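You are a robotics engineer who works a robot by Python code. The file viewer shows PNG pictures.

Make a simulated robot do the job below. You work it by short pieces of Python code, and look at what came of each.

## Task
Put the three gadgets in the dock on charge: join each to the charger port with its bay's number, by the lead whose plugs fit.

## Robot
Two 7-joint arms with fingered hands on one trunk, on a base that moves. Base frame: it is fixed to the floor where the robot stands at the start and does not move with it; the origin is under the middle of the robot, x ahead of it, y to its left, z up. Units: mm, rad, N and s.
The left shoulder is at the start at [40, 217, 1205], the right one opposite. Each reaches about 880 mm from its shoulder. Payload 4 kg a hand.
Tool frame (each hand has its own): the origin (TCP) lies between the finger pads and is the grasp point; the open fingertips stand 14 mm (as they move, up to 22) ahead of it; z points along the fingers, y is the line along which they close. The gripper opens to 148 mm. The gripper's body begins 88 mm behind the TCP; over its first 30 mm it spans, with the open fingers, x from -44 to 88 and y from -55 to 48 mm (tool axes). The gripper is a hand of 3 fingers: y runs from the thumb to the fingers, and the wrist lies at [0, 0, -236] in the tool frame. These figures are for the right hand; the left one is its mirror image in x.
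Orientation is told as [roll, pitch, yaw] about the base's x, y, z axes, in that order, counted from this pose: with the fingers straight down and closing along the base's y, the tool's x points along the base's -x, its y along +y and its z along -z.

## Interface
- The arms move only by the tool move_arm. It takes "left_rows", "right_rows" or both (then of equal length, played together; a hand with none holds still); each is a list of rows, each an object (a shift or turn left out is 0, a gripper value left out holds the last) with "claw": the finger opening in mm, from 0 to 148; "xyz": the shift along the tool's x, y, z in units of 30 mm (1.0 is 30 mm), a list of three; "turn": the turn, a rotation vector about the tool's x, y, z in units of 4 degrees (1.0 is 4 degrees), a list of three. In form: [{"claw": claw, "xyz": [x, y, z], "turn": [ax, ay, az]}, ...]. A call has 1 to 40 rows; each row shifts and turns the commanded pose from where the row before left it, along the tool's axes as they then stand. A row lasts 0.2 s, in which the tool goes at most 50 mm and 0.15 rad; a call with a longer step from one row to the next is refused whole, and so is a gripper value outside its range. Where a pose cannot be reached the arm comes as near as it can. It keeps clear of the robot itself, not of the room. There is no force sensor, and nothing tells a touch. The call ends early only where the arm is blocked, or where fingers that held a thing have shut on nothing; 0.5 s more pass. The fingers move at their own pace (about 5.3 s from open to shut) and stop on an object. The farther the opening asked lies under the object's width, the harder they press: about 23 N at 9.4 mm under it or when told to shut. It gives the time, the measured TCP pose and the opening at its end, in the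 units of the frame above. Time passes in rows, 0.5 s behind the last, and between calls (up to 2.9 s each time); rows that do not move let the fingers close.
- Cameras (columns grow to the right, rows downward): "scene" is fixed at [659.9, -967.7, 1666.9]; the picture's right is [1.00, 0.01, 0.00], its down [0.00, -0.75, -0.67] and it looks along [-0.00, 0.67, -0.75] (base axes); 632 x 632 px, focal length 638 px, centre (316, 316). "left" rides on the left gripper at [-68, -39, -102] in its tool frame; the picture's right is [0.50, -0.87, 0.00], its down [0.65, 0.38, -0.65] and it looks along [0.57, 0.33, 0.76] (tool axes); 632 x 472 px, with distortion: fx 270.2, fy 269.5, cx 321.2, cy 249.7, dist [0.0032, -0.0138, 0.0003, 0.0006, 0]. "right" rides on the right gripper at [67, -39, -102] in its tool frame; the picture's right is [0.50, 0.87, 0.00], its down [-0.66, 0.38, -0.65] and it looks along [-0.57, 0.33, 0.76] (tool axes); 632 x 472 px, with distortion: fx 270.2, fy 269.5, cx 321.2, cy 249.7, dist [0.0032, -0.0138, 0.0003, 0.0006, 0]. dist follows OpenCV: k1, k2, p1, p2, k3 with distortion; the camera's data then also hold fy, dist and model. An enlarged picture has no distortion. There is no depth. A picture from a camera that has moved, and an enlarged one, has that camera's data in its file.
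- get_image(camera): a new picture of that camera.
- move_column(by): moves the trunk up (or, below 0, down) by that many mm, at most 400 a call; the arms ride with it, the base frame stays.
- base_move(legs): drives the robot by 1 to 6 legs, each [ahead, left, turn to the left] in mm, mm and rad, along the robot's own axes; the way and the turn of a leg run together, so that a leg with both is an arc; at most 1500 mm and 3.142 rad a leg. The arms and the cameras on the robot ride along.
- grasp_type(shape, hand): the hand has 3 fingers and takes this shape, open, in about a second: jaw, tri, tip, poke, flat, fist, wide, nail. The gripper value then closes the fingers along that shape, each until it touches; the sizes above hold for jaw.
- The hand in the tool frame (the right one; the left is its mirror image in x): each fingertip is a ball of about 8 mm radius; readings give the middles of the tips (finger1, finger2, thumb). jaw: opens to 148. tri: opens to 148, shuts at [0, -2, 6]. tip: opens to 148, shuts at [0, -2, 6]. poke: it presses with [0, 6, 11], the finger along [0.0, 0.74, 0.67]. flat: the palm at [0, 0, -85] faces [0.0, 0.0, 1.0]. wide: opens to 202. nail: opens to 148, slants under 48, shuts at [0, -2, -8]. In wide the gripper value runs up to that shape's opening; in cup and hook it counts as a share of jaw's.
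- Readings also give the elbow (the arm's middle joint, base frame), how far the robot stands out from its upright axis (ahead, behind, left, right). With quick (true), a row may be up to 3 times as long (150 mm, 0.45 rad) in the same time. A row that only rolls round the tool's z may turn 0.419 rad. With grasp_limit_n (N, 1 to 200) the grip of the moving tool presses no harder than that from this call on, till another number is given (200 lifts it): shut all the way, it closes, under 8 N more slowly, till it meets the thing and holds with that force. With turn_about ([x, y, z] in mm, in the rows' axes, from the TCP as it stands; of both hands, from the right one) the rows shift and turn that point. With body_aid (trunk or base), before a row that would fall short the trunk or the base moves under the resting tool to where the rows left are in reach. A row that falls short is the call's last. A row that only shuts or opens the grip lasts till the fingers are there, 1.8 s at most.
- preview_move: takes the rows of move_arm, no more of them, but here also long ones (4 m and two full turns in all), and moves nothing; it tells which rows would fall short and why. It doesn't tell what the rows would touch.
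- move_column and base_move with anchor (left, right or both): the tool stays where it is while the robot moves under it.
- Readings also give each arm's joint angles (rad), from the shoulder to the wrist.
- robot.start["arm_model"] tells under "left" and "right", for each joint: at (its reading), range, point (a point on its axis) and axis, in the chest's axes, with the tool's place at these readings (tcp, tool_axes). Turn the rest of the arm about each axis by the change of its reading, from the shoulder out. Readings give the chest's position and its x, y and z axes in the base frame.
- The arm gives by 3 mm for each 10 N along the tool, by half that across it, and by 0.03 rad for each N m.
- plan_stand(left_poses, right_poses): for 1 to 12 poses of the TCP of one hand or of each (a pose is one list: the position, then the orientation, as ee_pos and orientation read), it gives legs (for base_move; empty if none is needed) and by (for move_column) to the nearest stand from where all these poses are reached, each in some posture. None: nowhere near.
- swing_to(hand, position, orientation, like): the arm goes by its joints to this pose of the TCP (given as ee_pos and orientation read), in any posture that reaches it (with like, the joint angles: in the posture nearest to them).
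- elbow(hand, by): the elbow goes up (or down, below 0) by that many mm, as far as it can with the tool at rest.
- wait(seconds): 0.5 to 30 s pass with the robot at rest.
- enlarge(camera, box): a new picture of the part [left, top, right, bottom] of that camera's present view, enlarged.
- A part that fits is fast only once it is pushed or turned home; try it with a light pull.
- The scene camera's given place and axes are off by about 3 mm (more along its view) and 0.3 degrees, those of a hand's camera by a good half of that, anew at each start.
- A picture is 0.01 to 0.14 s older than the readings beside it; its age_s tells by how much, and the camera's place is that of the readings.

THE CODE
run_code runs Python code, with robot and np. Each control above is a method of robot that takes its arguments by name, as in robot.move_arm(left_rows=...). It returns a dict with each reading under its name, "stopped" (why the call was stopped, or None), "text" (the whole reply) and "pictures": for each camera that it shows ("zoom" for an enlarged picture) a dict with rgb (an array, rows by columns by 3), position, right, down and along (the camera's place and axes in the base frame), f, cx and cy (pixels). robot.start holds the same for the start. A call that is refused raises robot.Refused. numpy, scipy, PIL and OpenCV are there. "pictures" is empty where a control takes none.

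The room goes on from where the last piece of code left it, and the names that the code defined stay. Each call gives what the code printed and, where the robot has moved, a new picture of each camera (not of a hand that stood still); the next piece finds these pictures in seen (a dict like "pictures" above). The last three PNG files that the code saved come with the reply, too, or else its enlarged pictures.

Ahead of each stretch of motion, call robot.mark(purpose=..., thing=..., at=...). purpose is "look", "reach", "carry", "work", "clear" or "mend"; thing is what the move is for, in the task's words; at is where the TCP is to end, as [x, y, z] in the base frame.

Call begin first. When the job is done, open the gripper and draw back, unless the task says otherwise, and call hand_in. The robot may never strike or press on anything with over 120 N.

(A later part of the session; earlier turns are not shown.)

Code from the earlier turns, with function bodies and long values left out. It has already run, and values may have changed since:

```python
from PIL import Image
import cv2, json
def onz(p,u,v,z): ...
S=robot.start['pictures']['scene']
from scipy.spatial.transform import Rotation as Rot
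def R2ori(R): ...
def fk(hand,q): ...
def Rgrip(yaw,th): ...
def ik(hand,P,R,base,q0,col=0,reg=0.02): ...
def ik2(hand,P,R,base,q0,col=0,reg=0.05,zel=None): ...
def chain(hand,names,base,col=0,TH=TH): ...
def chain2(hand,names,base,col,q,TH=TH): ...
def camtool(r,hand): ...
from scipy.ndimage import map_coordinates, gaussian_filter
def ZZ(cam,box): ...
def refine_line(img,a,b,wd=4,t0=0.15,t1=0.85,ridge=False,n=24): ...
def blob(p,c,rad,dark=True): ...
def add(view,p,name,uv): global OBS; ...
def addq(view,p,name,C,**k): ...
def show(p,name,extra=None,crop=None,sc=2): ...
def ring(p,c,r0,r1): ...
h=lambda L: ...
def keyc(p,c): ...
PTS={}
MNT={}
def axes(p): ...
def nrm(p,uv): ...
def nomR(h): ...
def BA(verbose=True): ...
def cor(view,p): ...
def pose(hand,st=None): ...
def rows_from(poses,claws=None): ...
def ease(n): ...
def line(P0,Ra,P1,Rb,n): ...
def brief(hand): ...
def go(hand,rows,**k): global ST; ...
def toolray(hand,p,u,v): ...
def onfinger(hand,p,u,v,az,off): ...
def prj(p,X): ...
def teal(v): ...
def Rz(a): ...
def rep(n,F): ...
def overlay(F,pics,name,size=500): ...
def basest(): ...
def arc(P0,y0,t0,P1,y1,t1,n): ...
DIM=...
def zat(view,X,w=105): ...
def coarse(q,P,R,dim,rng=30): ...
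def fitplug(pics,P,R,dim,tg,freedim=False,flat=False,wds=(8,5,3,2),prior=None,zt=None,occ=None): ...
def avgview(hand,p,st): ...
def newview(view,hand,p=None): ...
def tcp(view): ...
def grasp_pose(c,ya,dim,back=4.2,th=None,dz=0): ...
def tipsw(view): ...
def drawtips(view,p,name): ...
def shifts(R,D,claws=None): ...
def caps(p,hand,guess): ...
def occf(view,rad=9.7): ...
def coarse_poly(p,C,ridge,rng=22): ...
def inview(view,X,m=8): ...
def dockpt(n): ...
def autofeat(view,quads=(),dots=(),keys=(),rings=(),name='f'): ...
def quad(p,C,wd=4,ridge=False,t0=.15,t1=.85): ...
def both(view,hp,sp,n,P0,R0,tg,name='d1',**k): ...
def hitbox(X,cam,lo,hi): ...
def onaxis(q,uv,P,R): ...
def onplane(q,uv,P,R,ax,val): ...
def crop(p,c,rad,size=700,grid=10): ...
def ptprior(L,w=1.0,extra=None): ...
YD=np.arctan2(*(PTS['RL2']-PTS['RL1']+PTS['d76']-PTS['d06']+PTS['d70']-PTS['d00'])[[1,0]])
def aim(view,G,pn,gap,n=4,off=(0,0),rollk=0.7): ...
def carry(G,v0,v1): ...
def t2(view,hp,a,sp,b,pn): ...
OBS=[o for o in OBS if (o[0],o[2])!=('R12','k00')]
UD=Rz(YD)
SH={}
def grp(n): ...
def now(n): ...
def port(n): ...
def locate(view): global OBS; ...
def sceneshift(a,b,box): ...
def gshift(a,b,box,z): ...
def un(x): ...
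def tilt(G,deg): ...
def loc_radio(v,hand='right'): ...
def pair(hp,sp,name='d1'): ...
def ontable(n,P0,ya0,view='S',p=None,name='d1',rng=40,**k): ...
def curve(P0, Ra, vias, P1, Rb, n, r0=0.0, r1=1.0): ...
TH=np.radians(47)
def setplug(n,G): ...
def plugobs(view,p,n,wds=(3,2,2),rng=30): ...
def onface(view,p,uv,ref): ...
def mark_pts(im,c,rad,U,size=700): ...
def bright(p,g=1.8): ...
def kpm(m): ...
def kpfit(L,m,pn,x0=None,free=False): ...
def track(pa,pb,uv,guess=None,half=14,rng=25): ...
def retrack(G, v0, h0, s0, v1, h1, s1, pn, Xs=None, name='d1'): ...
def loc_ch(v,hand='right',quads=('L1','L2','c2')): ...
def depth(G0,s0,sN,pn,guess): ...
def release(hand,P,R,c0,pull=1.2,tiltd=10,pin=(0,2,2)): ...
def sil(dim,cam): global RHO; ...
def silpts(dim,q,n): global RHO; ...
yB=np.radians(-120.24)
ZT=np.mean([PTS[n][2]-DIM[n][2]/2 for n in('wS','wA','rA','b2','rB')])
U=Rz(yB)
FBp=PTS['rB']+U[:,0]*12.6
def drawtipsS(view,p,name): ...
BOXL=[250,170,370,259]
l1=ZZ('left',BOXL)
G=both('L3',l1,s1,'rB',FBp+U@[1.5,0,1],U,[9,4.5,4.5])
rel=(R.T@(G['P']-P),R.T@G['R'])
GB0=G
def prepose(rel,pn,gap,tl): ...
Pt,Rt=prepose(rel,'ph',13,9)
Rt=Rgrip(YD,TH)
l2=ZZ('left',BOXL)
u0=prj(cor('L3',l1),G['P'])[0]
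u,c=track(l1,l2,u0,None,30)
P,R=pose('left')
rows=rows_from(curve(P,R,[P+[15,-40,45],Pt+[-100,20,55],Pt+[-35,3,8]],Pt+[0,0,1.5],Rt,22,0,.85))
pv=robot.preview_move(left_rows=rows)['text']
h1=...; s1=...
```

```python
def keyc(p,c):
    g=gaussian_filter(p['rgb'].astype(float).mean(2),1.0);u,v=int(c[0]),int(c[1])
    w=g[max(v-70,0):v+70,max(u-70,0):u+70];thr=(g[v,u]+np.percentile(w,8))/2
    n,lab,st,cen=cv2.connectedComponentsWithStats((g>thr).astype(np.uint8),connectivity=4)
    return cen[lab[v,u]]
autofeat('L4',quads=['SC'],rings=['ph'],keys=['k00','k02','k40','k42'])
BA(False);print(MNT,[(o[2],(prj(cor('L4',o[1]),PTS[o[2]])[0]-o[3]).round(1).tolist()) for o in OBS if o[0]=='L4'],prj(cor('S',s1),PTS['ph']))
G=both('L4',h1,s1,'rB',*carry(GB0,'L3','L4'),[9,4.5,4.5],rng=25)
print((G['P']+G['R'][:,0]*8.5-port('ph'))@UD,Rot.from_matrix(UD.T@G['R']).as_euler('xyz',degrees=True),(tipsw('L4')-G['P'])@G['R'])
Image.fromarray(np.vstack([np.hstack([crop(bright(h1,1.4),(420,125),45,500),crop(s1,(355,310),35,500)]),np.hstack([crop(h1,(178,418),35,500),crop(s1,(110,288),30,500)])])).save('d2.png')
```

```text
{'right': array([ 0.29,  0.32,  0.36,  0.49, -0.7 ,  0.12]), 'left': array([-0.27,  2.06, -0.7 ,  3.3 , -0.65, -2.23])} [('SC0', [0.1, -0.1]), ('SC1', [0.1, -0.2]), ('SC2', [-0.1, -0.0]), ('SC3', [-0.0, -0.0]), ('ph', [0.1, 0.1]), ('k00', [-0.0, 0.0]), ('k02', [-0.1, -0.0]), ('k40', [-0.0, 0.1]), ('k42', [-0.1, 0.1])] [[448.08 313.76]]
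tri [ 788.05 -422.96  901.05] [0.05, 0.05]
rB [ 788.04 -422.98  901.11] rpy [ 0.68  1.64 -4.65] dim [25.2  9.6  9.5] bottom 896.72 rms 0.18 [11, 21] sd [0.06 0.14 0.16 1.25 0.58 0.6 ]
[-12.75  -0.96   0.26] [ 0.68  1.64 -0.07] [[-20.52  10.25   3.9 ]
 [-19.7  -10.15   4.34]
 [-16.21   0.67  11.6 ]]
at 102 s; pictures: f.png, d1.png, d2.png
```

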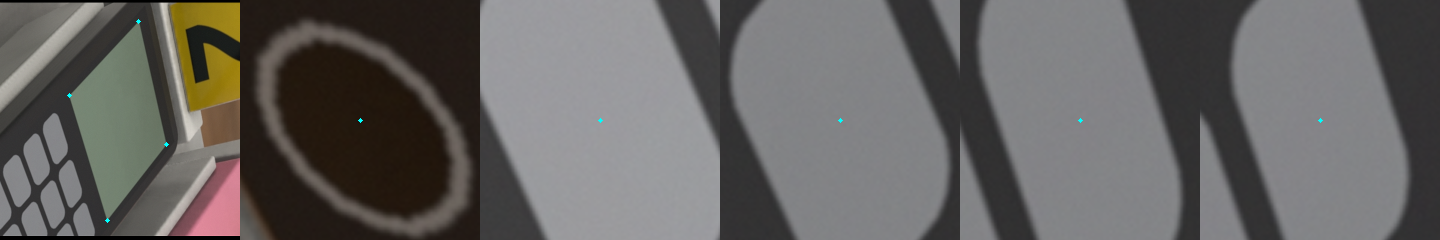

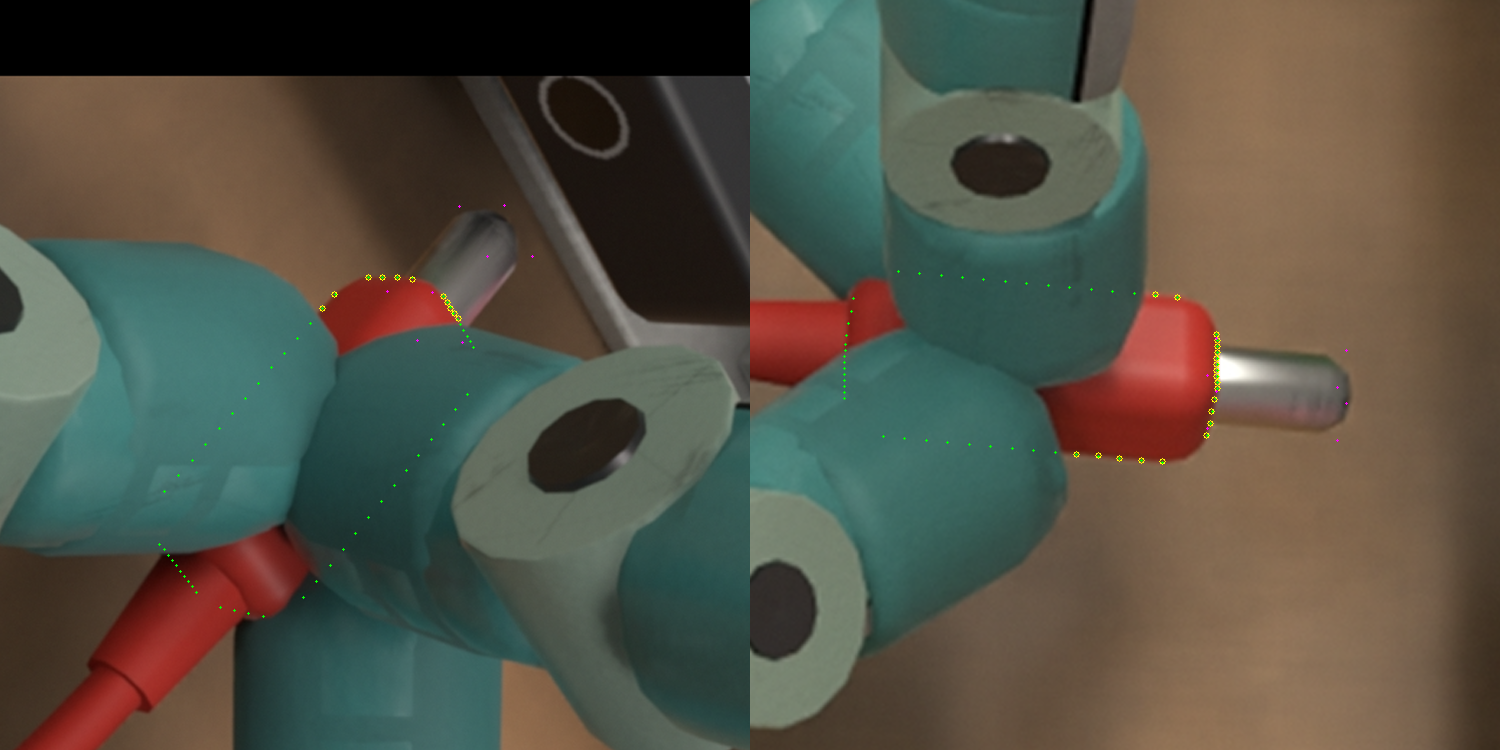

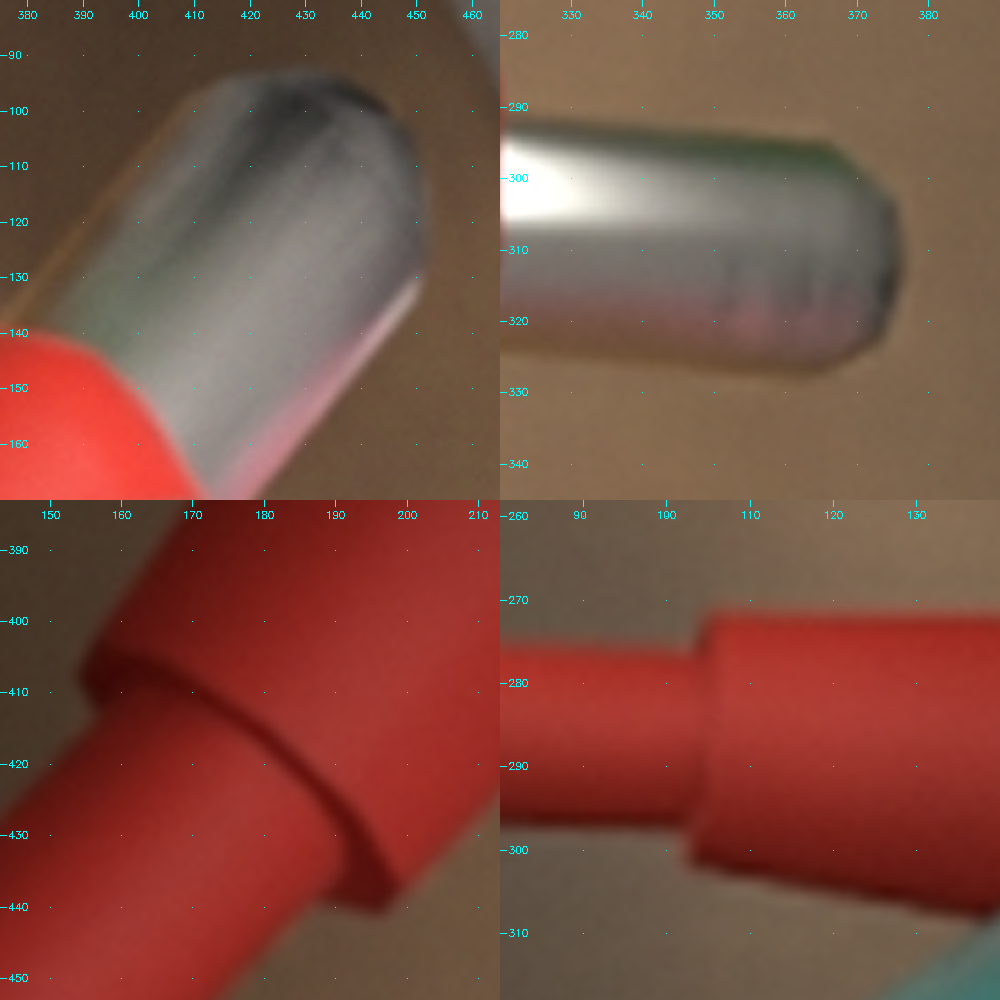

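```python
a=t2('L4',h1,(176,422.5),s1,(103.8,287),'ph');b_=t2('L4',h1,(429,115),s1,(364,311.3),'ph');print(a,b_)
sr=((G['P']-port('ph'))@UD-a[0])[0];print(sr)
G=both('L4',h1,s1,'rB',G['P'],G['R'],[9.2,4.5,4.5],rng=5,name='t',prior=ptprior([(cor('L4',h1),[-sr,0,0],(176,422.5)),(cor('S',s1),[-sr,0,0],(103.8,287))],.5))
G['m']=[9.2,0,0,0,0,0,sr];G.pop('M')
print((G['P']+G['R'][:,0]*7.4-port('ph'))@UD,Rot.from_matrix(UD.T@G['R']).as_euler('xyz',degrees=True))
go('left',aim('L4',G,'ph',2.0,rollk=0))
BOXL=[260,170,380,259]
def loc_ph(v,keys=('k00','k40','k42')):
    newview(v,'left');autofeat(v,quads=['SC'],keys=list(keys),name=None);locate(v)
loc_ph('L5');h2=ZZ('left',BOXL);s2=zat('S',port('ph')+[-22,0,0],70)
G2=retrack(G,'L4',h1,s1,'L5',h2,s2,'ph')
```

```text
(array([-55.99,  -0.98,   1.67]), 0.01) (array([-13.6 ,  -0.88,   0.21]), 0.04)
34.745863953902855
tri [ 788.04 -422.98  901.11] [0.0, 0.0]
rB [ 788.04 -422.97  901.09] rpy [ 0.74  1.91 -4.5 ] dim [25.2  9.6  9.5] bottom 896.76 rms 0.17 [11, 21] sd [0.05 0.08 0.11 1.05 0.21 0.14]
[-13.86  -0.93   0.25] [0.74 1.91 0.08]
t 103.8 stop None pos [777.8, -420.9, 907.9] ori [-0.857, -0.006, 1.496] open 14.2 
 tips [[-10.3, 3.4, 2.7], [10.1, 2.8, 3.1], [-0.5, -5.5, 0.8]] q [1.702, 0.745, -1.614, 2.075, -2.845, 1.723, 0.929] el [538.0, -134.7, 1061.9] chest [156.1, -527.4, 1025.1]
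locate L5 7 max 1.3 [ 0.16  0.1   0.23 -1.04 -0.29  0.39]
0.92 [-2.05 -0.12] | 0.96 [-0.25 -2.52] | 0.98 [-2.46  0.28] | 0.97 [-0.54 -0.75] | 
tip [-2.28  0.26 -0.44] rpy [ 1.08 -0.37  0.24] res 0.9 
pinch [[-20.3, 10.1, 3.8], [-19.6, -10.3, 4.2], [-15.8, 0.4, 11.9]]
at 104 s; pictures: scene, left, t.png, d1.png
```

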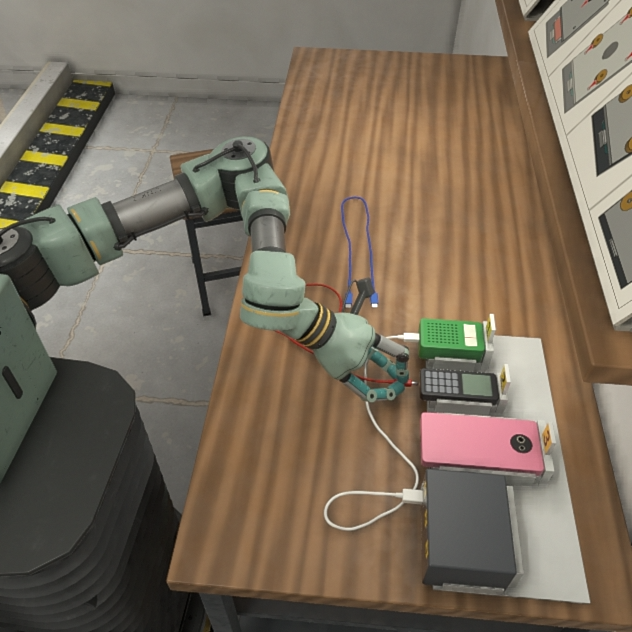

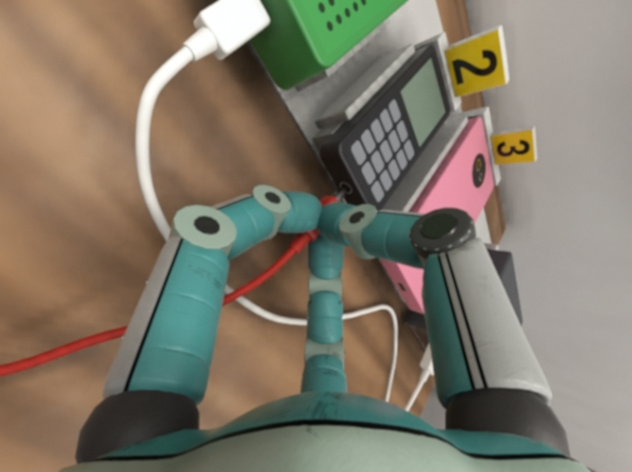

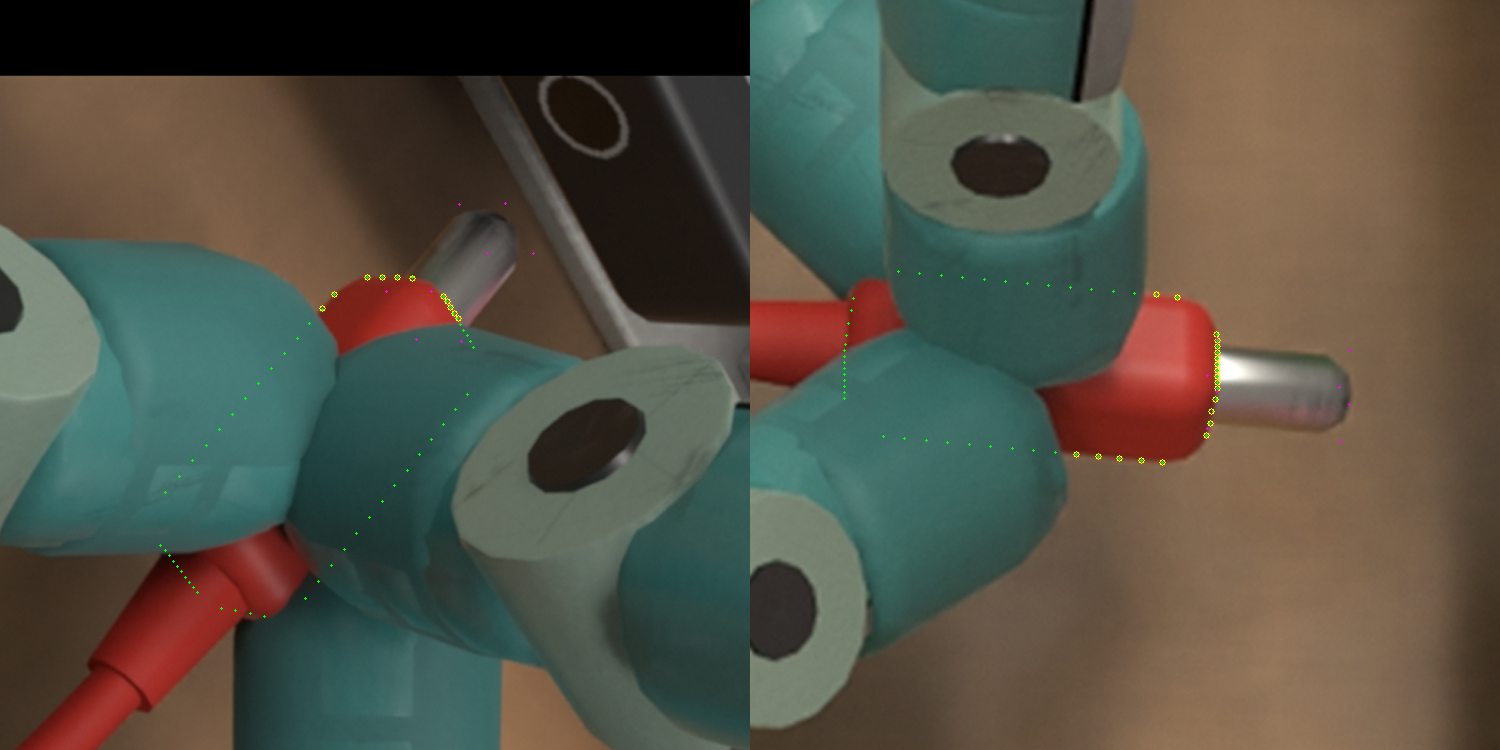

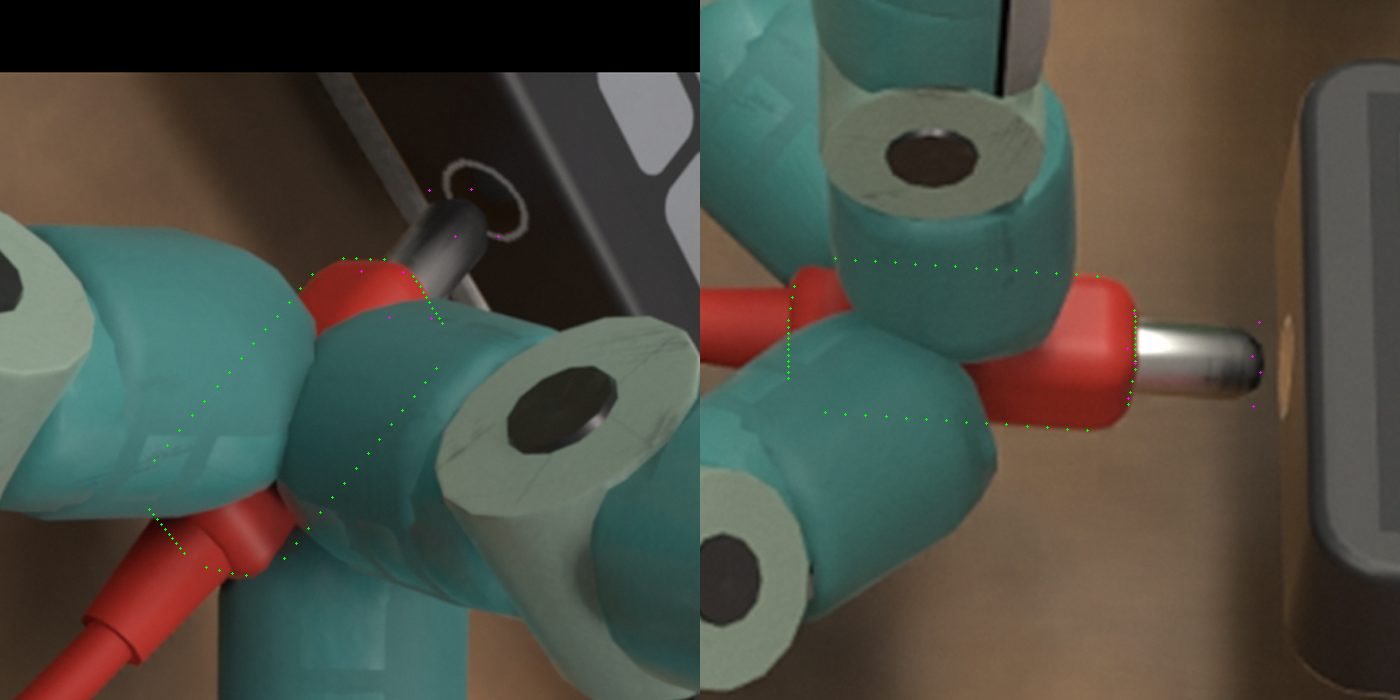

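```python
P,R=tcp('L5')
robot.mark(purpose='work',thing='red lead, round plug into the phone in bay 2',at=(P+UD@[12.5,0,0]).tolist())
go('left',shifts(R,[UD@[1.8,-.25,.45],UD@[2.2,0,0],UD@[2.2,0,0],UD@[2,0,-.15],UD@[1.5,0,-.35]]))
h3=ZZ('left',BOXL);s3=zat('S',port('ph')+[-22,0,0],70)
SH['phone']=gshift(s1,s3,(490,190,620,390),909);print(SH['phone']@UD)
loc_ph('L6');print((tcp('L6')[0]-P)@UD)
G3=retrack(G2,'L5',h2,s2,'L6',h3,s3,'ph')
```

```text
t 105.3 stop None pos [785.5, -420.8, 909.2] ori [-0.856, -0.006, 1.495] open 14.6 
 tips [[-11.0, 3.5, 2.3], [9.7, 4.4, 2.6], [-0.5, -5.5, 0.8]] q [1.696, 0.737, -1.607, 2.042, -2.833, 1.703, 0.913] el [538.4, -135.3, 1064.6] chest [156.3, -528.5, 1026.8]
[ 0.5  -0.02  0.  ]
locate L6 7 max 0.7 [-0.18  0.45  0.05 -0.87 -0.01  0.58]
[ 7.22 -0.    0.95]
0.88 [-26.57   8.32] | 0.95 [-6.83  2.92] | 0.99 [-7.31  8.25] | 0.98 [-7.49  0.22] | 
tip [ 3.14  0.8  -2.46] rpy [1.09 3.52 0.91] res 3.1 
pinch [[-19.6, 10.6, 5.0], [-20.2, -10.1, 4.4], [-15.5, 0.2, 13.2]]
at 105 s; pictures: scene, left, d1.png
```

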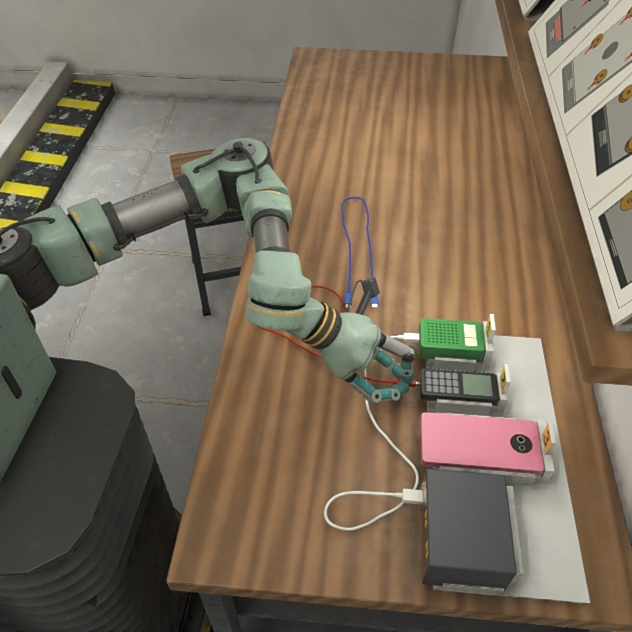

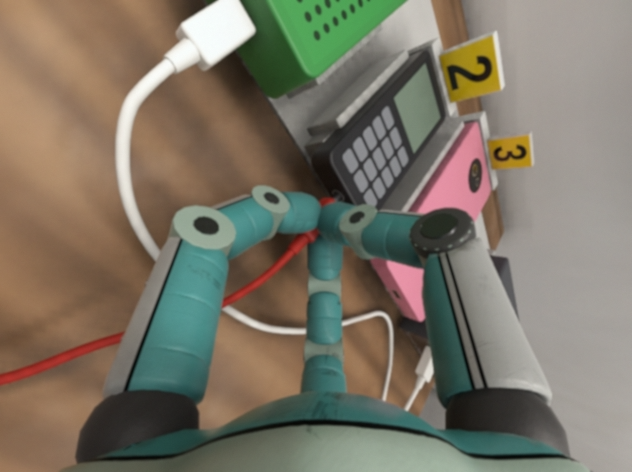

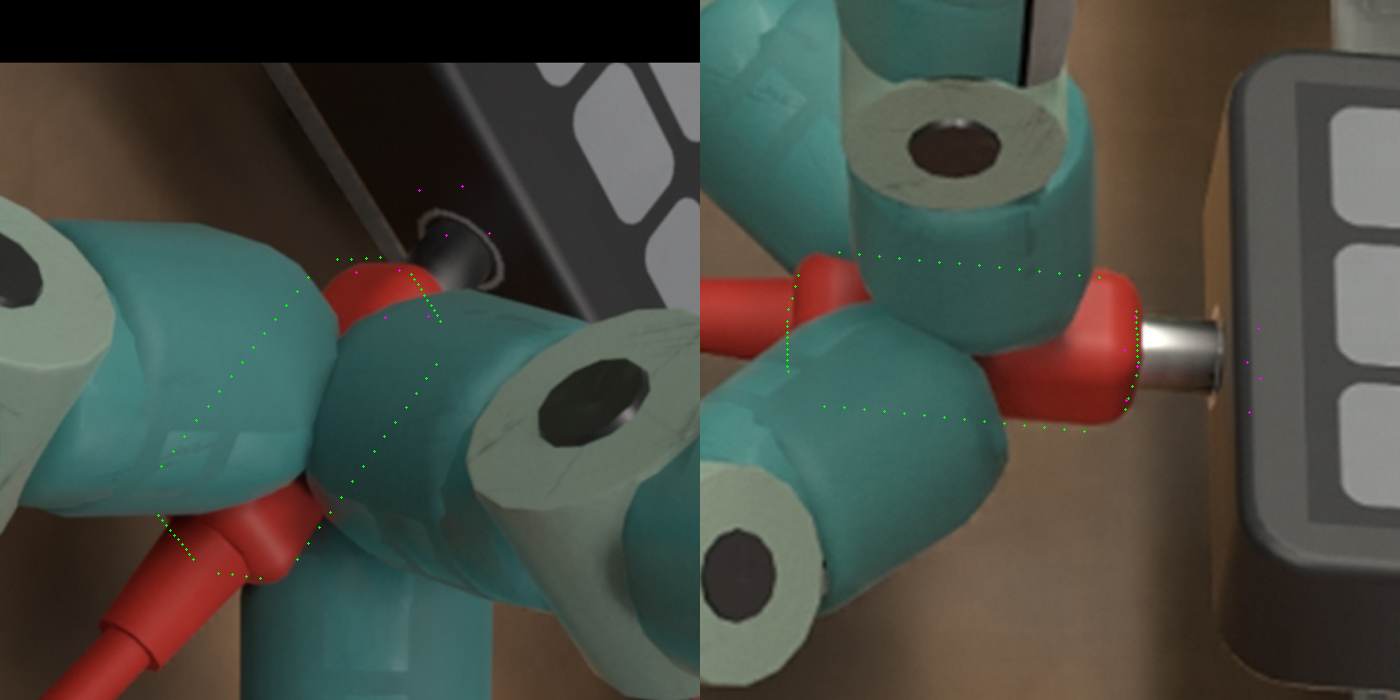

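```python
def tail(G0,v0,h0,s0,v1,h1,s1,pn):
    X=np.array([-G0['m'][6],0,0]);Pp,Rp=carry(G0,v0,v1);U=[]
    for pa,pb,va,vb in((h0,h1,v0,v1),(s0,s1,'S','S')):
        u,c=track(pa,pb,prj(cor(va,pa),G0['P']+G0['R']@X)[0],prj(cor(vb,pb),Pp+Rp@X)[0],22,45);U.append((u,c))
    Y,e=t2(v1,h1,U[0][0],s1,U[1][0],pn);tp=(tipsw(v1)-port(pn))@UD;gap=-Y[0]-G0['m'][6]
    print('gap %.2f tail side %.2f up %.2f'%(gap,Y[1],Y[2]),'res',e,U[0][1],U[1][1],'pinch',tp[:2].mean(0)+[gap,0,0],'tcp',(tcp(v1)[0]-port(pn))@UD+[gap,0,0]);return gap,Y
tail(G2,'L5',h2,s2,'L5',h2,s2,'ph');tail(G2,'L5',h2,s2,'L6',h3,s3,'ph')
P,R=tcp('L6')
go('left',shifts(R,[UD@[1.8,0,-.65]]*2))
h4=ZZ('left',BOXL);s4=zat('S',port('ph')+[-22,0,0],70)
loc_ph('L7');print((tcp('L7')[0]-P)@UD);tail(G2,'L5',h2,s2,'L7',h4,s4,'ph');pair(h4,s4)
```

```text
gap 11.98 tail side 0.11 up -0.72 res 0.0 1.0 1.0 pinch [-19.96  -0.02   3.39] tcp [-20.12  -0.14   7.63]
gap 5.88 tail side 0.07 up 0.13 res 0.1 0.99 0.98 pinch [-19.74   0.53   3.99] tcp [-19.    -0.14   8.58]
t 106.8 stop None pos [786.9, -422.4, 907.7] ori [-0.853, -0.005, 1.493] open 14.5 
 tips [[-11.0, 3.5, 2.3], [9.7, 4.4, 2.6], [-0.5, -5.5, 0.8]] q [1.691, 0.735, -1.606, 2.03, -2.829, 1.695, 0.908] el [541.1, -135.3, 1061.0] chest [154.3, -529.0, 1025.9]
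locate L7 7 max 0.7 [ 0.03 -0.46 -0.62  0.12  0.7   1.02]
[ 2.16 -0.17 -0.71]
gap 4.33 tail side 0.00 up -1.42 res 0.01 0.99 0.95 pinch [-19.15   0.36   3.29] tcp [-18.4   -0.31   7.87]
at 107 s; pictures: scene, d1.png
```

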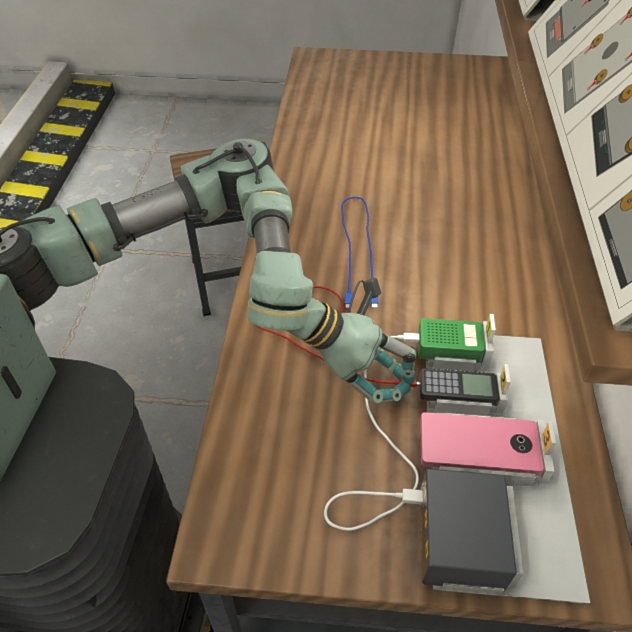

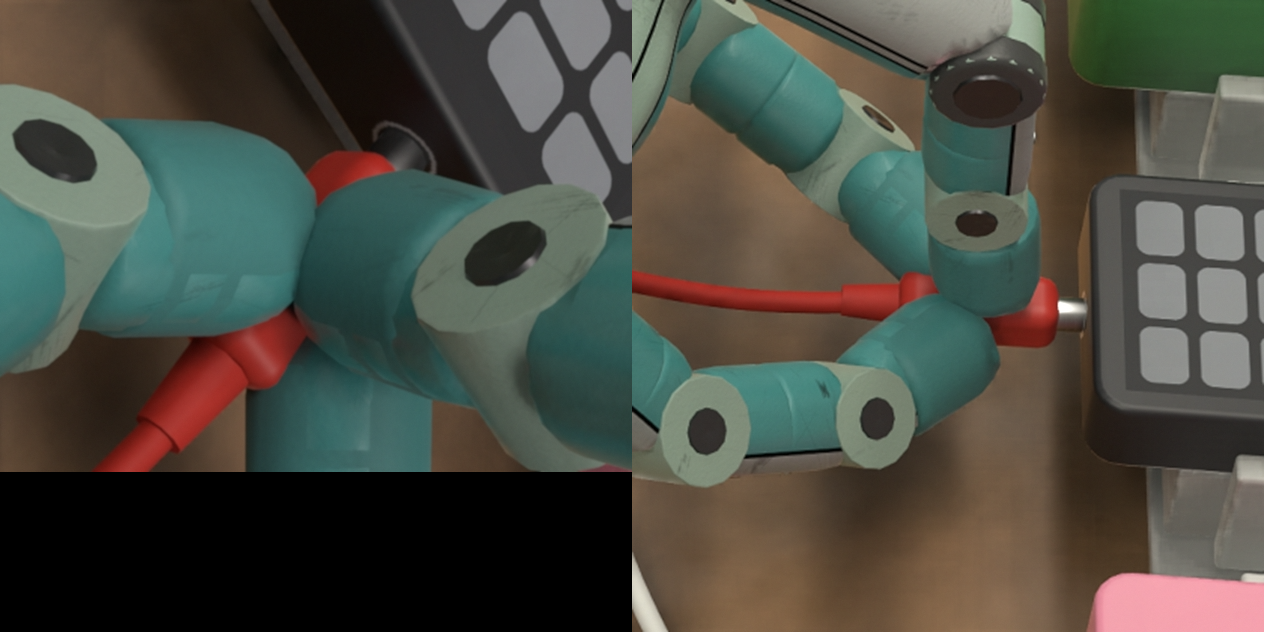

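```python
P,R=tcp('L7')
go('left',shifts(R,[UD@[1.9,0,0.1]]*2))
h5=ZZ('left',BOXL);s5=zat('S',port('ph')+[-22,0,0],70)
loc_ph('L8');print((tcp('L8')[0]-P)@UD);tail(G2,'L5',h2,s2,'L8',h5,s5,'ph');pair(h5,s5)
```

```text
t 107.5 stop None pos [790.5, -422.5, 908.0] ori [-0.855, -0.005, 1.498] open 14.3 
 tips [[-11.0, 3.5, 2.3], [9.7, 4.4, 2.6], [0.0, -4.5, 0.5]] q [1.688, 0.73, -1.602, 2.011, -2.826, 1.686, 0.902] el [542.9, -136.6, 1059.3] chest [154.0, -528.9, 1025.9]
locate L8 7 max 0.9 [-0.15 -0.59  0.28 -0.72 -0.29  0.91]
[ 4.4 -0.3  0.1]
gap 0.16 tail side -0.41 up -1.35 res 0.04 0.99 0.96 pinch [-18.92   0.06   3.39] tcp [-18.17  -0.62   7.97]
at 108 s; pictures: scene, left, d1.png
```

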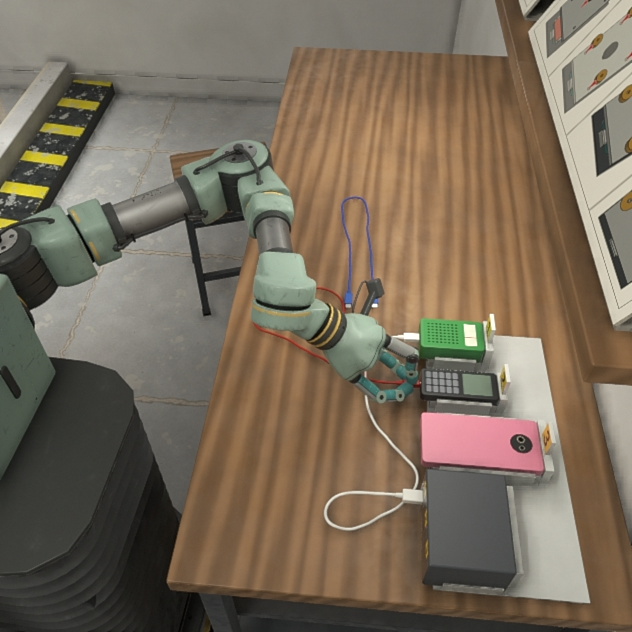

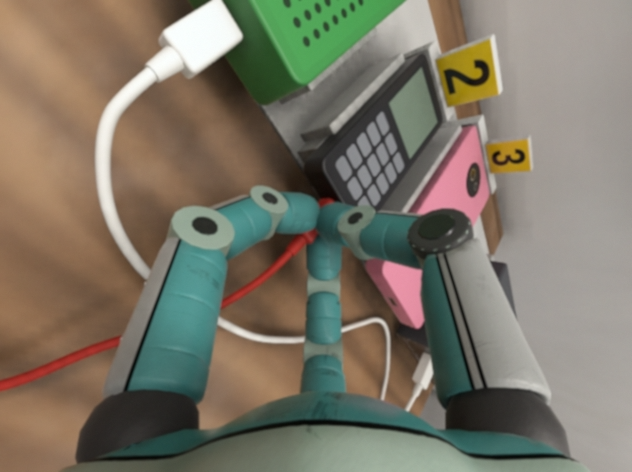

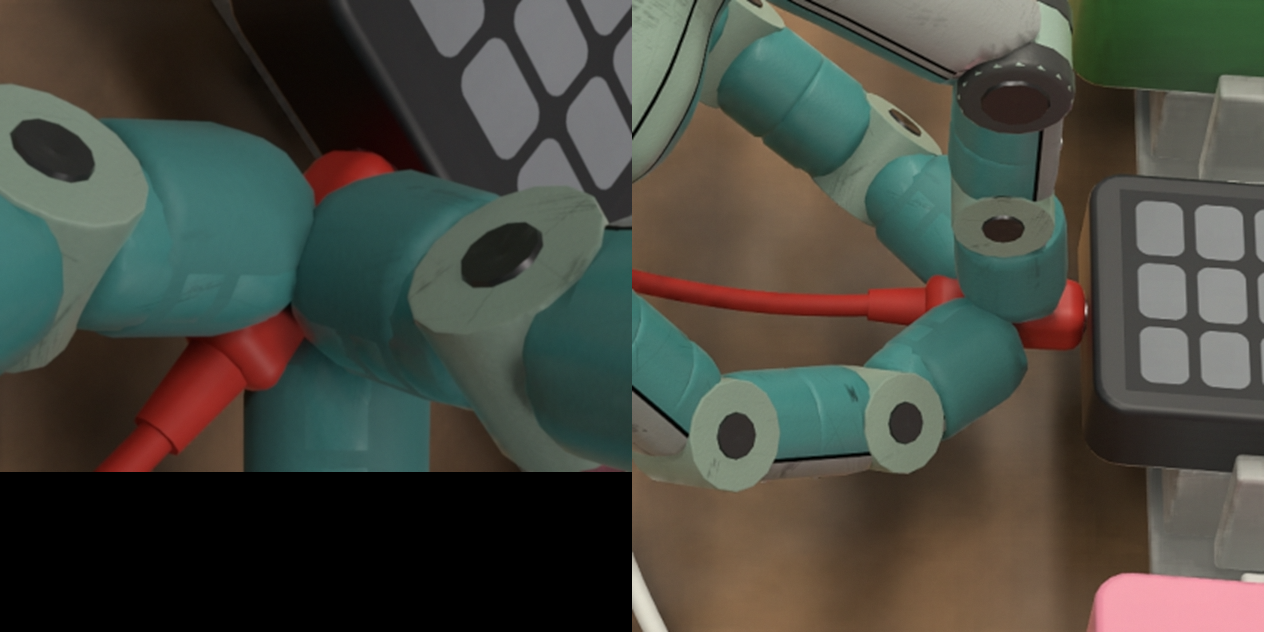

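```python
P,R=tcp('L8')
robot.mark(purpose='work',thing='red lead, press home and light pull at the phone',at=(P+UD@[-2,0,0]).tolist())
go('left',shifts(R,[UD@[1.1,.2,0],[0,0,0],UD@[-2.4,.1,.7],UD@[-2.3,0,.6],UD@[-2,0,.5]]))
h6=ZZ('left',BOXL);s6=zat('S',port('ph')+[-22,0,0],70)
SH['phone']=gshift(s1,s6,(490,190,620,390),909);print(SH['phone']@UD)
loc_ph('L9');print((tcp('L9')[0]-P)@UD);tail(G2,'L5',h2,s2,'L9',h6,s6,'ph');pair(h6,s6)
GRB=(G2,s2,s1)
```

```text
t 109.0 stop None pos [790.8, -421.9, 909.2] ori [-0.855, -0.005, 1.498] open 14.1 
 tips [[-11.0, 3.5, 2.3], [9.7, 4.4, 2.6], [0.1, -5.9, 1.3]] q [1.693, 0.733, -1.602, 2.023, -2.829, 1.693, 0.904] el [540.8, -137.9, 1061.0] chest [157.3, -528.6, 1025.7]
[ 0.51 -0.04  0.  ]
locate L9 7 max 0.7 [ 0.13 -0.2   0.23 -0.96  0.04  1.52]
[-0.77  0.07  0.99]
gap 0.02 tail side -0.46 up -0.08 res 0.0 0.99 0.96 pinch [-19.83   0.14   4.38] tcp [-19.09  -0.53   8.96]
at 109 s; pictures: scene, d1.png
```

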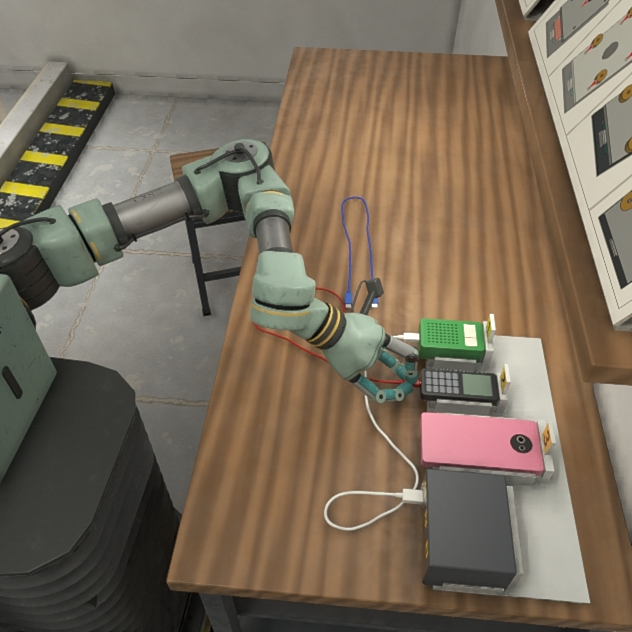

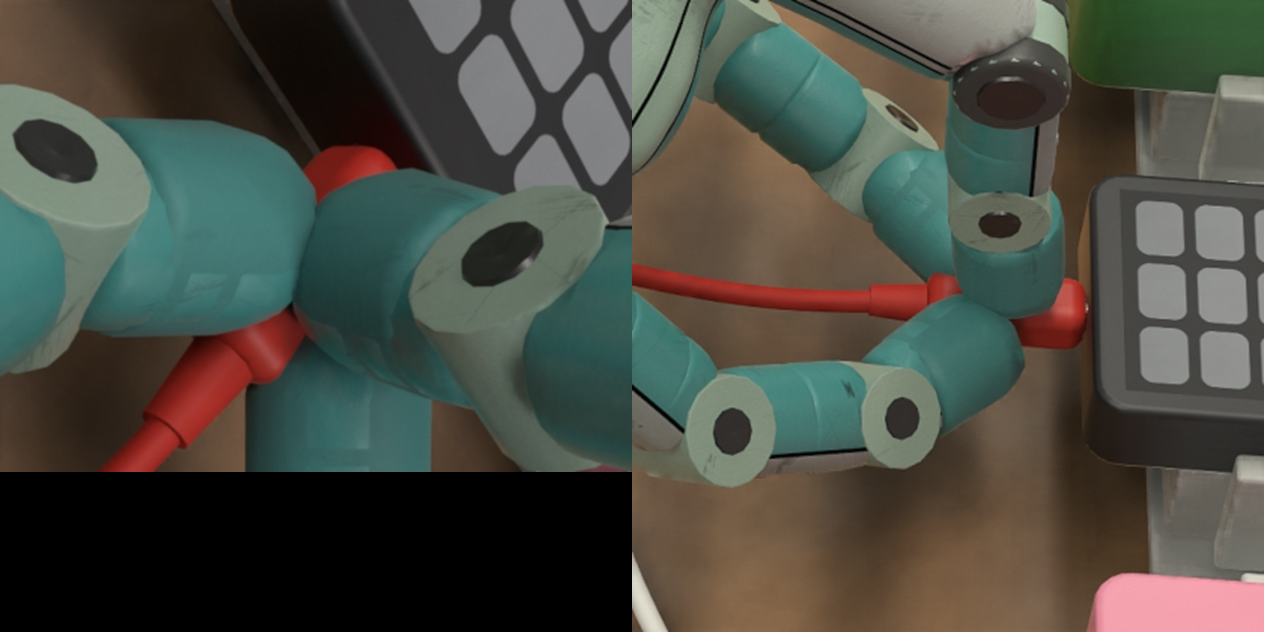

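```python
P,R=tcp('L9');ps,cl=release('left',P,R,6,pull=1.6,tiltd=0,pin=(0,3.5,2.5))
Pp=np.array([650,-300,985.])
c2_=curve(*ps[-1],[ps[-1][0]+[-25,5,55]],Pp,Rgrip(-1.5,TH),14,0.1,1)
rows=rows_from(ps+c2_[1:],cl+[25]+[29]*13)
pv=robot.preview_move(left_rows=rows)['text'];print(pv)
if pv.startswith('every'):
    robot.mark(purpose='clear',thing='red lead, round plug',at=ps[-1][0].tolist())
    go('left',rows[:7])
    robot.mark(purpose='reach',thing='red lead, wide plug',at=[612,-237,888])
    go('left',rows[7:])
    s8=zat('S',port('ph')+[-22.3,0,0],70)
    SH['phone']=gshift(s1,s8,(490,190,620,390),909);print(SH['phone']@UD,depth(G2,s2,s8,'ph',9.2))
    pair(ZZ('scene',[230,250,390,410]),s8)
```

```text
every row is in reach
left fingertips at the last pose, as now bent (base frame): [[659.0, -298.0, 979.0], [639.0, -299.0, 979.0], [649.0, -304.0, 988.0]]
t 111.0 stop None pos [771.5, -420.3, 937.1] ori [-0.857, -0.004, 1.496] open 24.1 
 tips [[-16.8, 9.4, 4.8], [16.5, 8.6, 5.4], [0.3, -19.3, 5.6]] q [1.759, 0.749, -1.587, 2.08, -2.791, 1.761, 0.887] el [533.4, -132.5, 1080.6] chest [157.2, -528.5, 1025.7]
t 114.3 stop None pos [649.4, -298.0, 985.0] ori [-0.826, -0.004, 0.071] open 30.0 
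 tips [[-19.4, 10.8, 5.6], [20.5, 11.2, 6.5], [-0.2, -21.7, 5.9]] q [1.682, 1.265, -1.321, 1.717, -1.346, 1.627, -1.333] el [404.9, 2.2, 1048.5] chest [156.5, -527.7, 1026.2]
[-1.41  0.71  0.  ] gap 10.44 side -0.11 match 0.69
at 114 s; pictures: scene, left, d1.png
```

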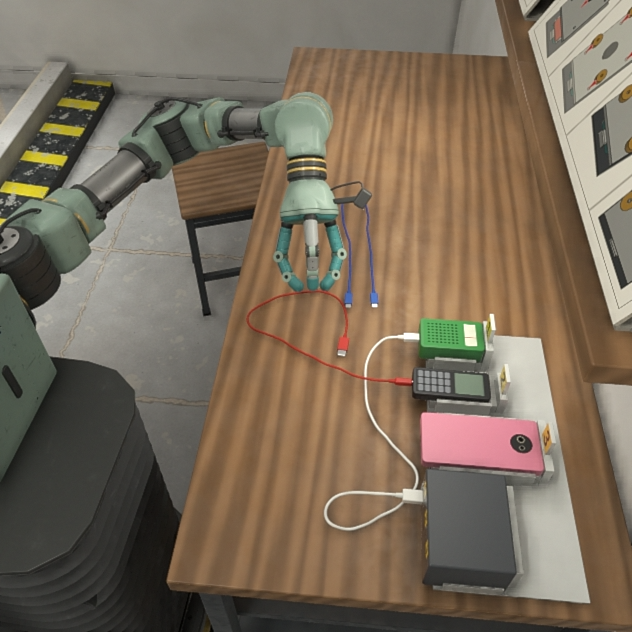

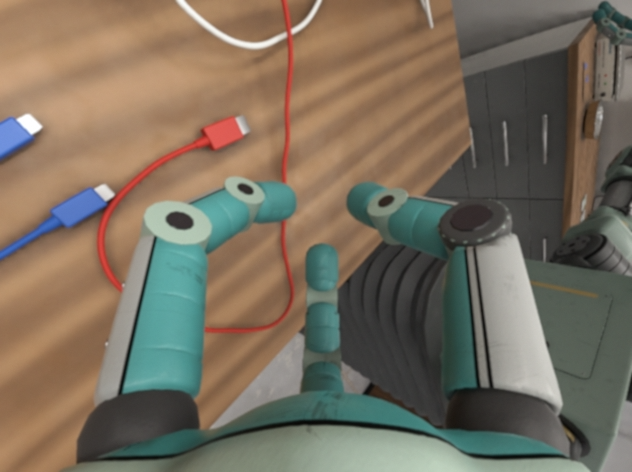

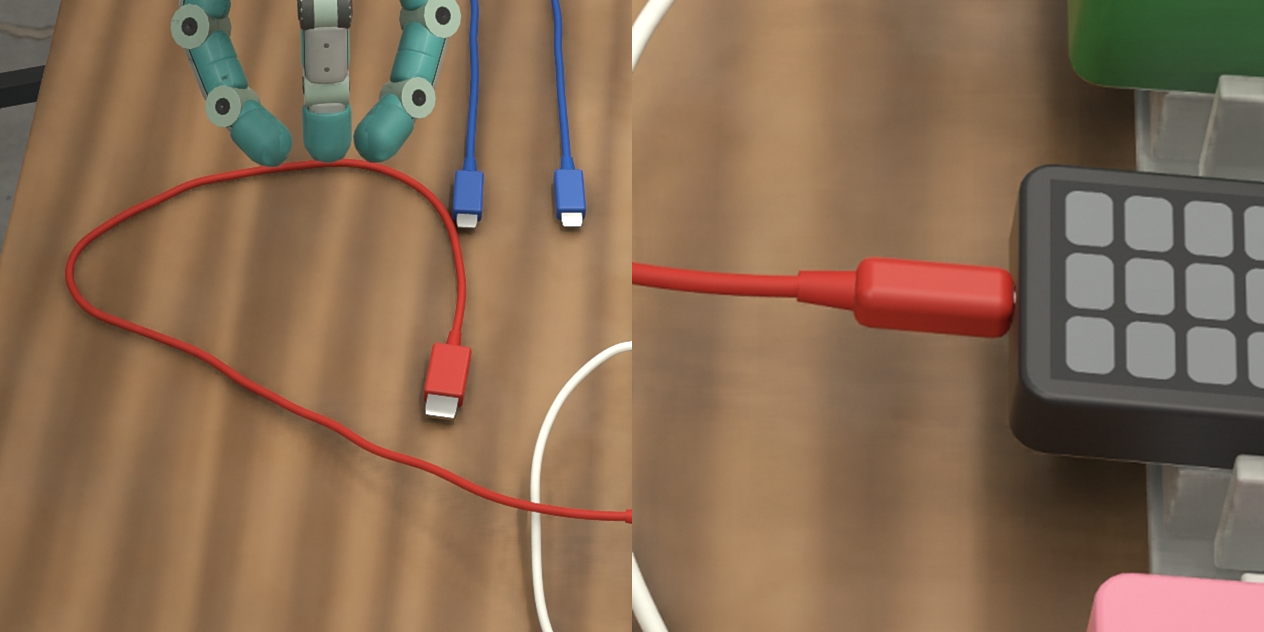

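```python
u,c=track(s1,s8,(525,292),(525-67,282),28,20);SH['phone']=onz(cor('S',s8),*u,909)-onz(cor('S',s1),525,292,909);print(SH['phone']@UD,c,depth(G2,s2,s8,'ph',9.2))
ZT=np.mean([PTS[n][2]-DIM[n][2]/2 for n in('wS','wA','rA','b2','rB')]);print(ZT)
X=onz(cor('S',S),230+442*160/632,250+400*160/632,ZT+4.4)
GA=ontable('rA',X,np.radians(-99));setplug('rA',GA)
Gb2=ontable('b2',PTS['b2']+[-.7,-12,0],np.radians(-93.5),name=None);print(Gb2['c']-PTS['b2']);setplug('b2',Gb2)
Gb1=ontable('b1',[754.5,-242,875],np.radians(-89.6),name=None);PTS['b1']=Gb1['c'];setplug('b1',Gb1)
newview('L10','left')
for n in('rA','b2'):plugobs('L10',zat('L10',now(n)),n)
locate('L10');P,R=tcp('L10')
Pg,Rg=grasp_pose(GA['c'],GA['ya'],DIM['rA'],back=4.3)
rows=rows_from(curve(P,R,[Pg+[-3,3,55]],Pg+[0,0,9],Rg,8),28)
pv=robot.preview_move(left_rows=rows)['text'];print(pv)
if pv.startswith('every') and GA['rms']<.4:
    robot.mark(purpose='reach',thing='red lead, wide plug',at=Pg.tolist());go('left',rows)
    newview('L11','left');l1=zat('L11',GA['c']);plugobs('L11',l1,'rA');locate('L11')
    print((tipsw('L11')-GA['P'])@GA['R'],tipsw('L11')[:,2]-ZT);drawtipsS('L11',zat('S',GA['c']+[0,5,10],60),'d2')
```

```text
[-11.11   0.91   0.  ] 0.99 gap -0.10 side 0.46 match 0.90
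870.759992458039
rA [ 697.92 -343.65  875.2 ] rpy [ -0.     0.01 -99.41] dim [25.6  15.75  8.88] bottom 870.76 rms 0.35 [43] sd [0.07 0.19 0.2  0.07 0.07 0.09]
b2 [ 710.15 -243.47  874.63] rpy [  0.    -0.01 -93.69] dim [23.83 12.4   7.73] bottom 870.76 rms 0.13 [44] sd [0.05 0.21 0.2  0.07 0.07 0.09]
[ 0.01  0.03 -0.04]
b1 [ 754.56 -242.18  874.63] rpy [ -0.01  -0.01 -89.72] dim [23.83 12.4   7.73] bottom 870.76 rms 0.21 [44] sd [0.07 0.22 0.2  0.07 0.06 0.1 ]
L10 rA [-0.18 -0.27  0.14] 0.46 [51]
L10 b2 [-0.06 -0.01  0.  ] 0.41 [52]
locate L10 2 max 0.5 [-0.38 -0.13  0.39  0.31 -0.15 -0.53]
every row is in reach
left fingertips at the last pose, as now bent (base frame): [[719.0, -325.0, 885.0], [681.0, -319.0, 885.0], [697.0, -344.0, 909.0]]
t 116.5 stop None pos [700.4, -325.4, 897.0] ori [-0.822, 0.01, -0.168] open 29.8 
 tips [[-19.4, 10.8, 5.6], [19.2, 11.1, 6.0], [-0.2, -21.7, 5.9]] q [1.546, 1.047, -1.426, 1.412, -1.342, 1.7, -1.768] el [469.4, -48.7, 1028.6] chest [156.8, -526.5, 1027.7]
L11 rA [ 1.02 -0.47 -0.43] 0.36 [39]
locate L11 1 max 0.2 [ 0.56  0.87  0.15 -0.76  0.49  0.01]
[[-22.32  18.32  11.03]
 [-22.38 -20.28  10.91]
 [ -0.07  -0.74  34.83]] [15.47 15.36 39.28]
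at 116 s; pictures: scene, left, d1.png, d2.png
```

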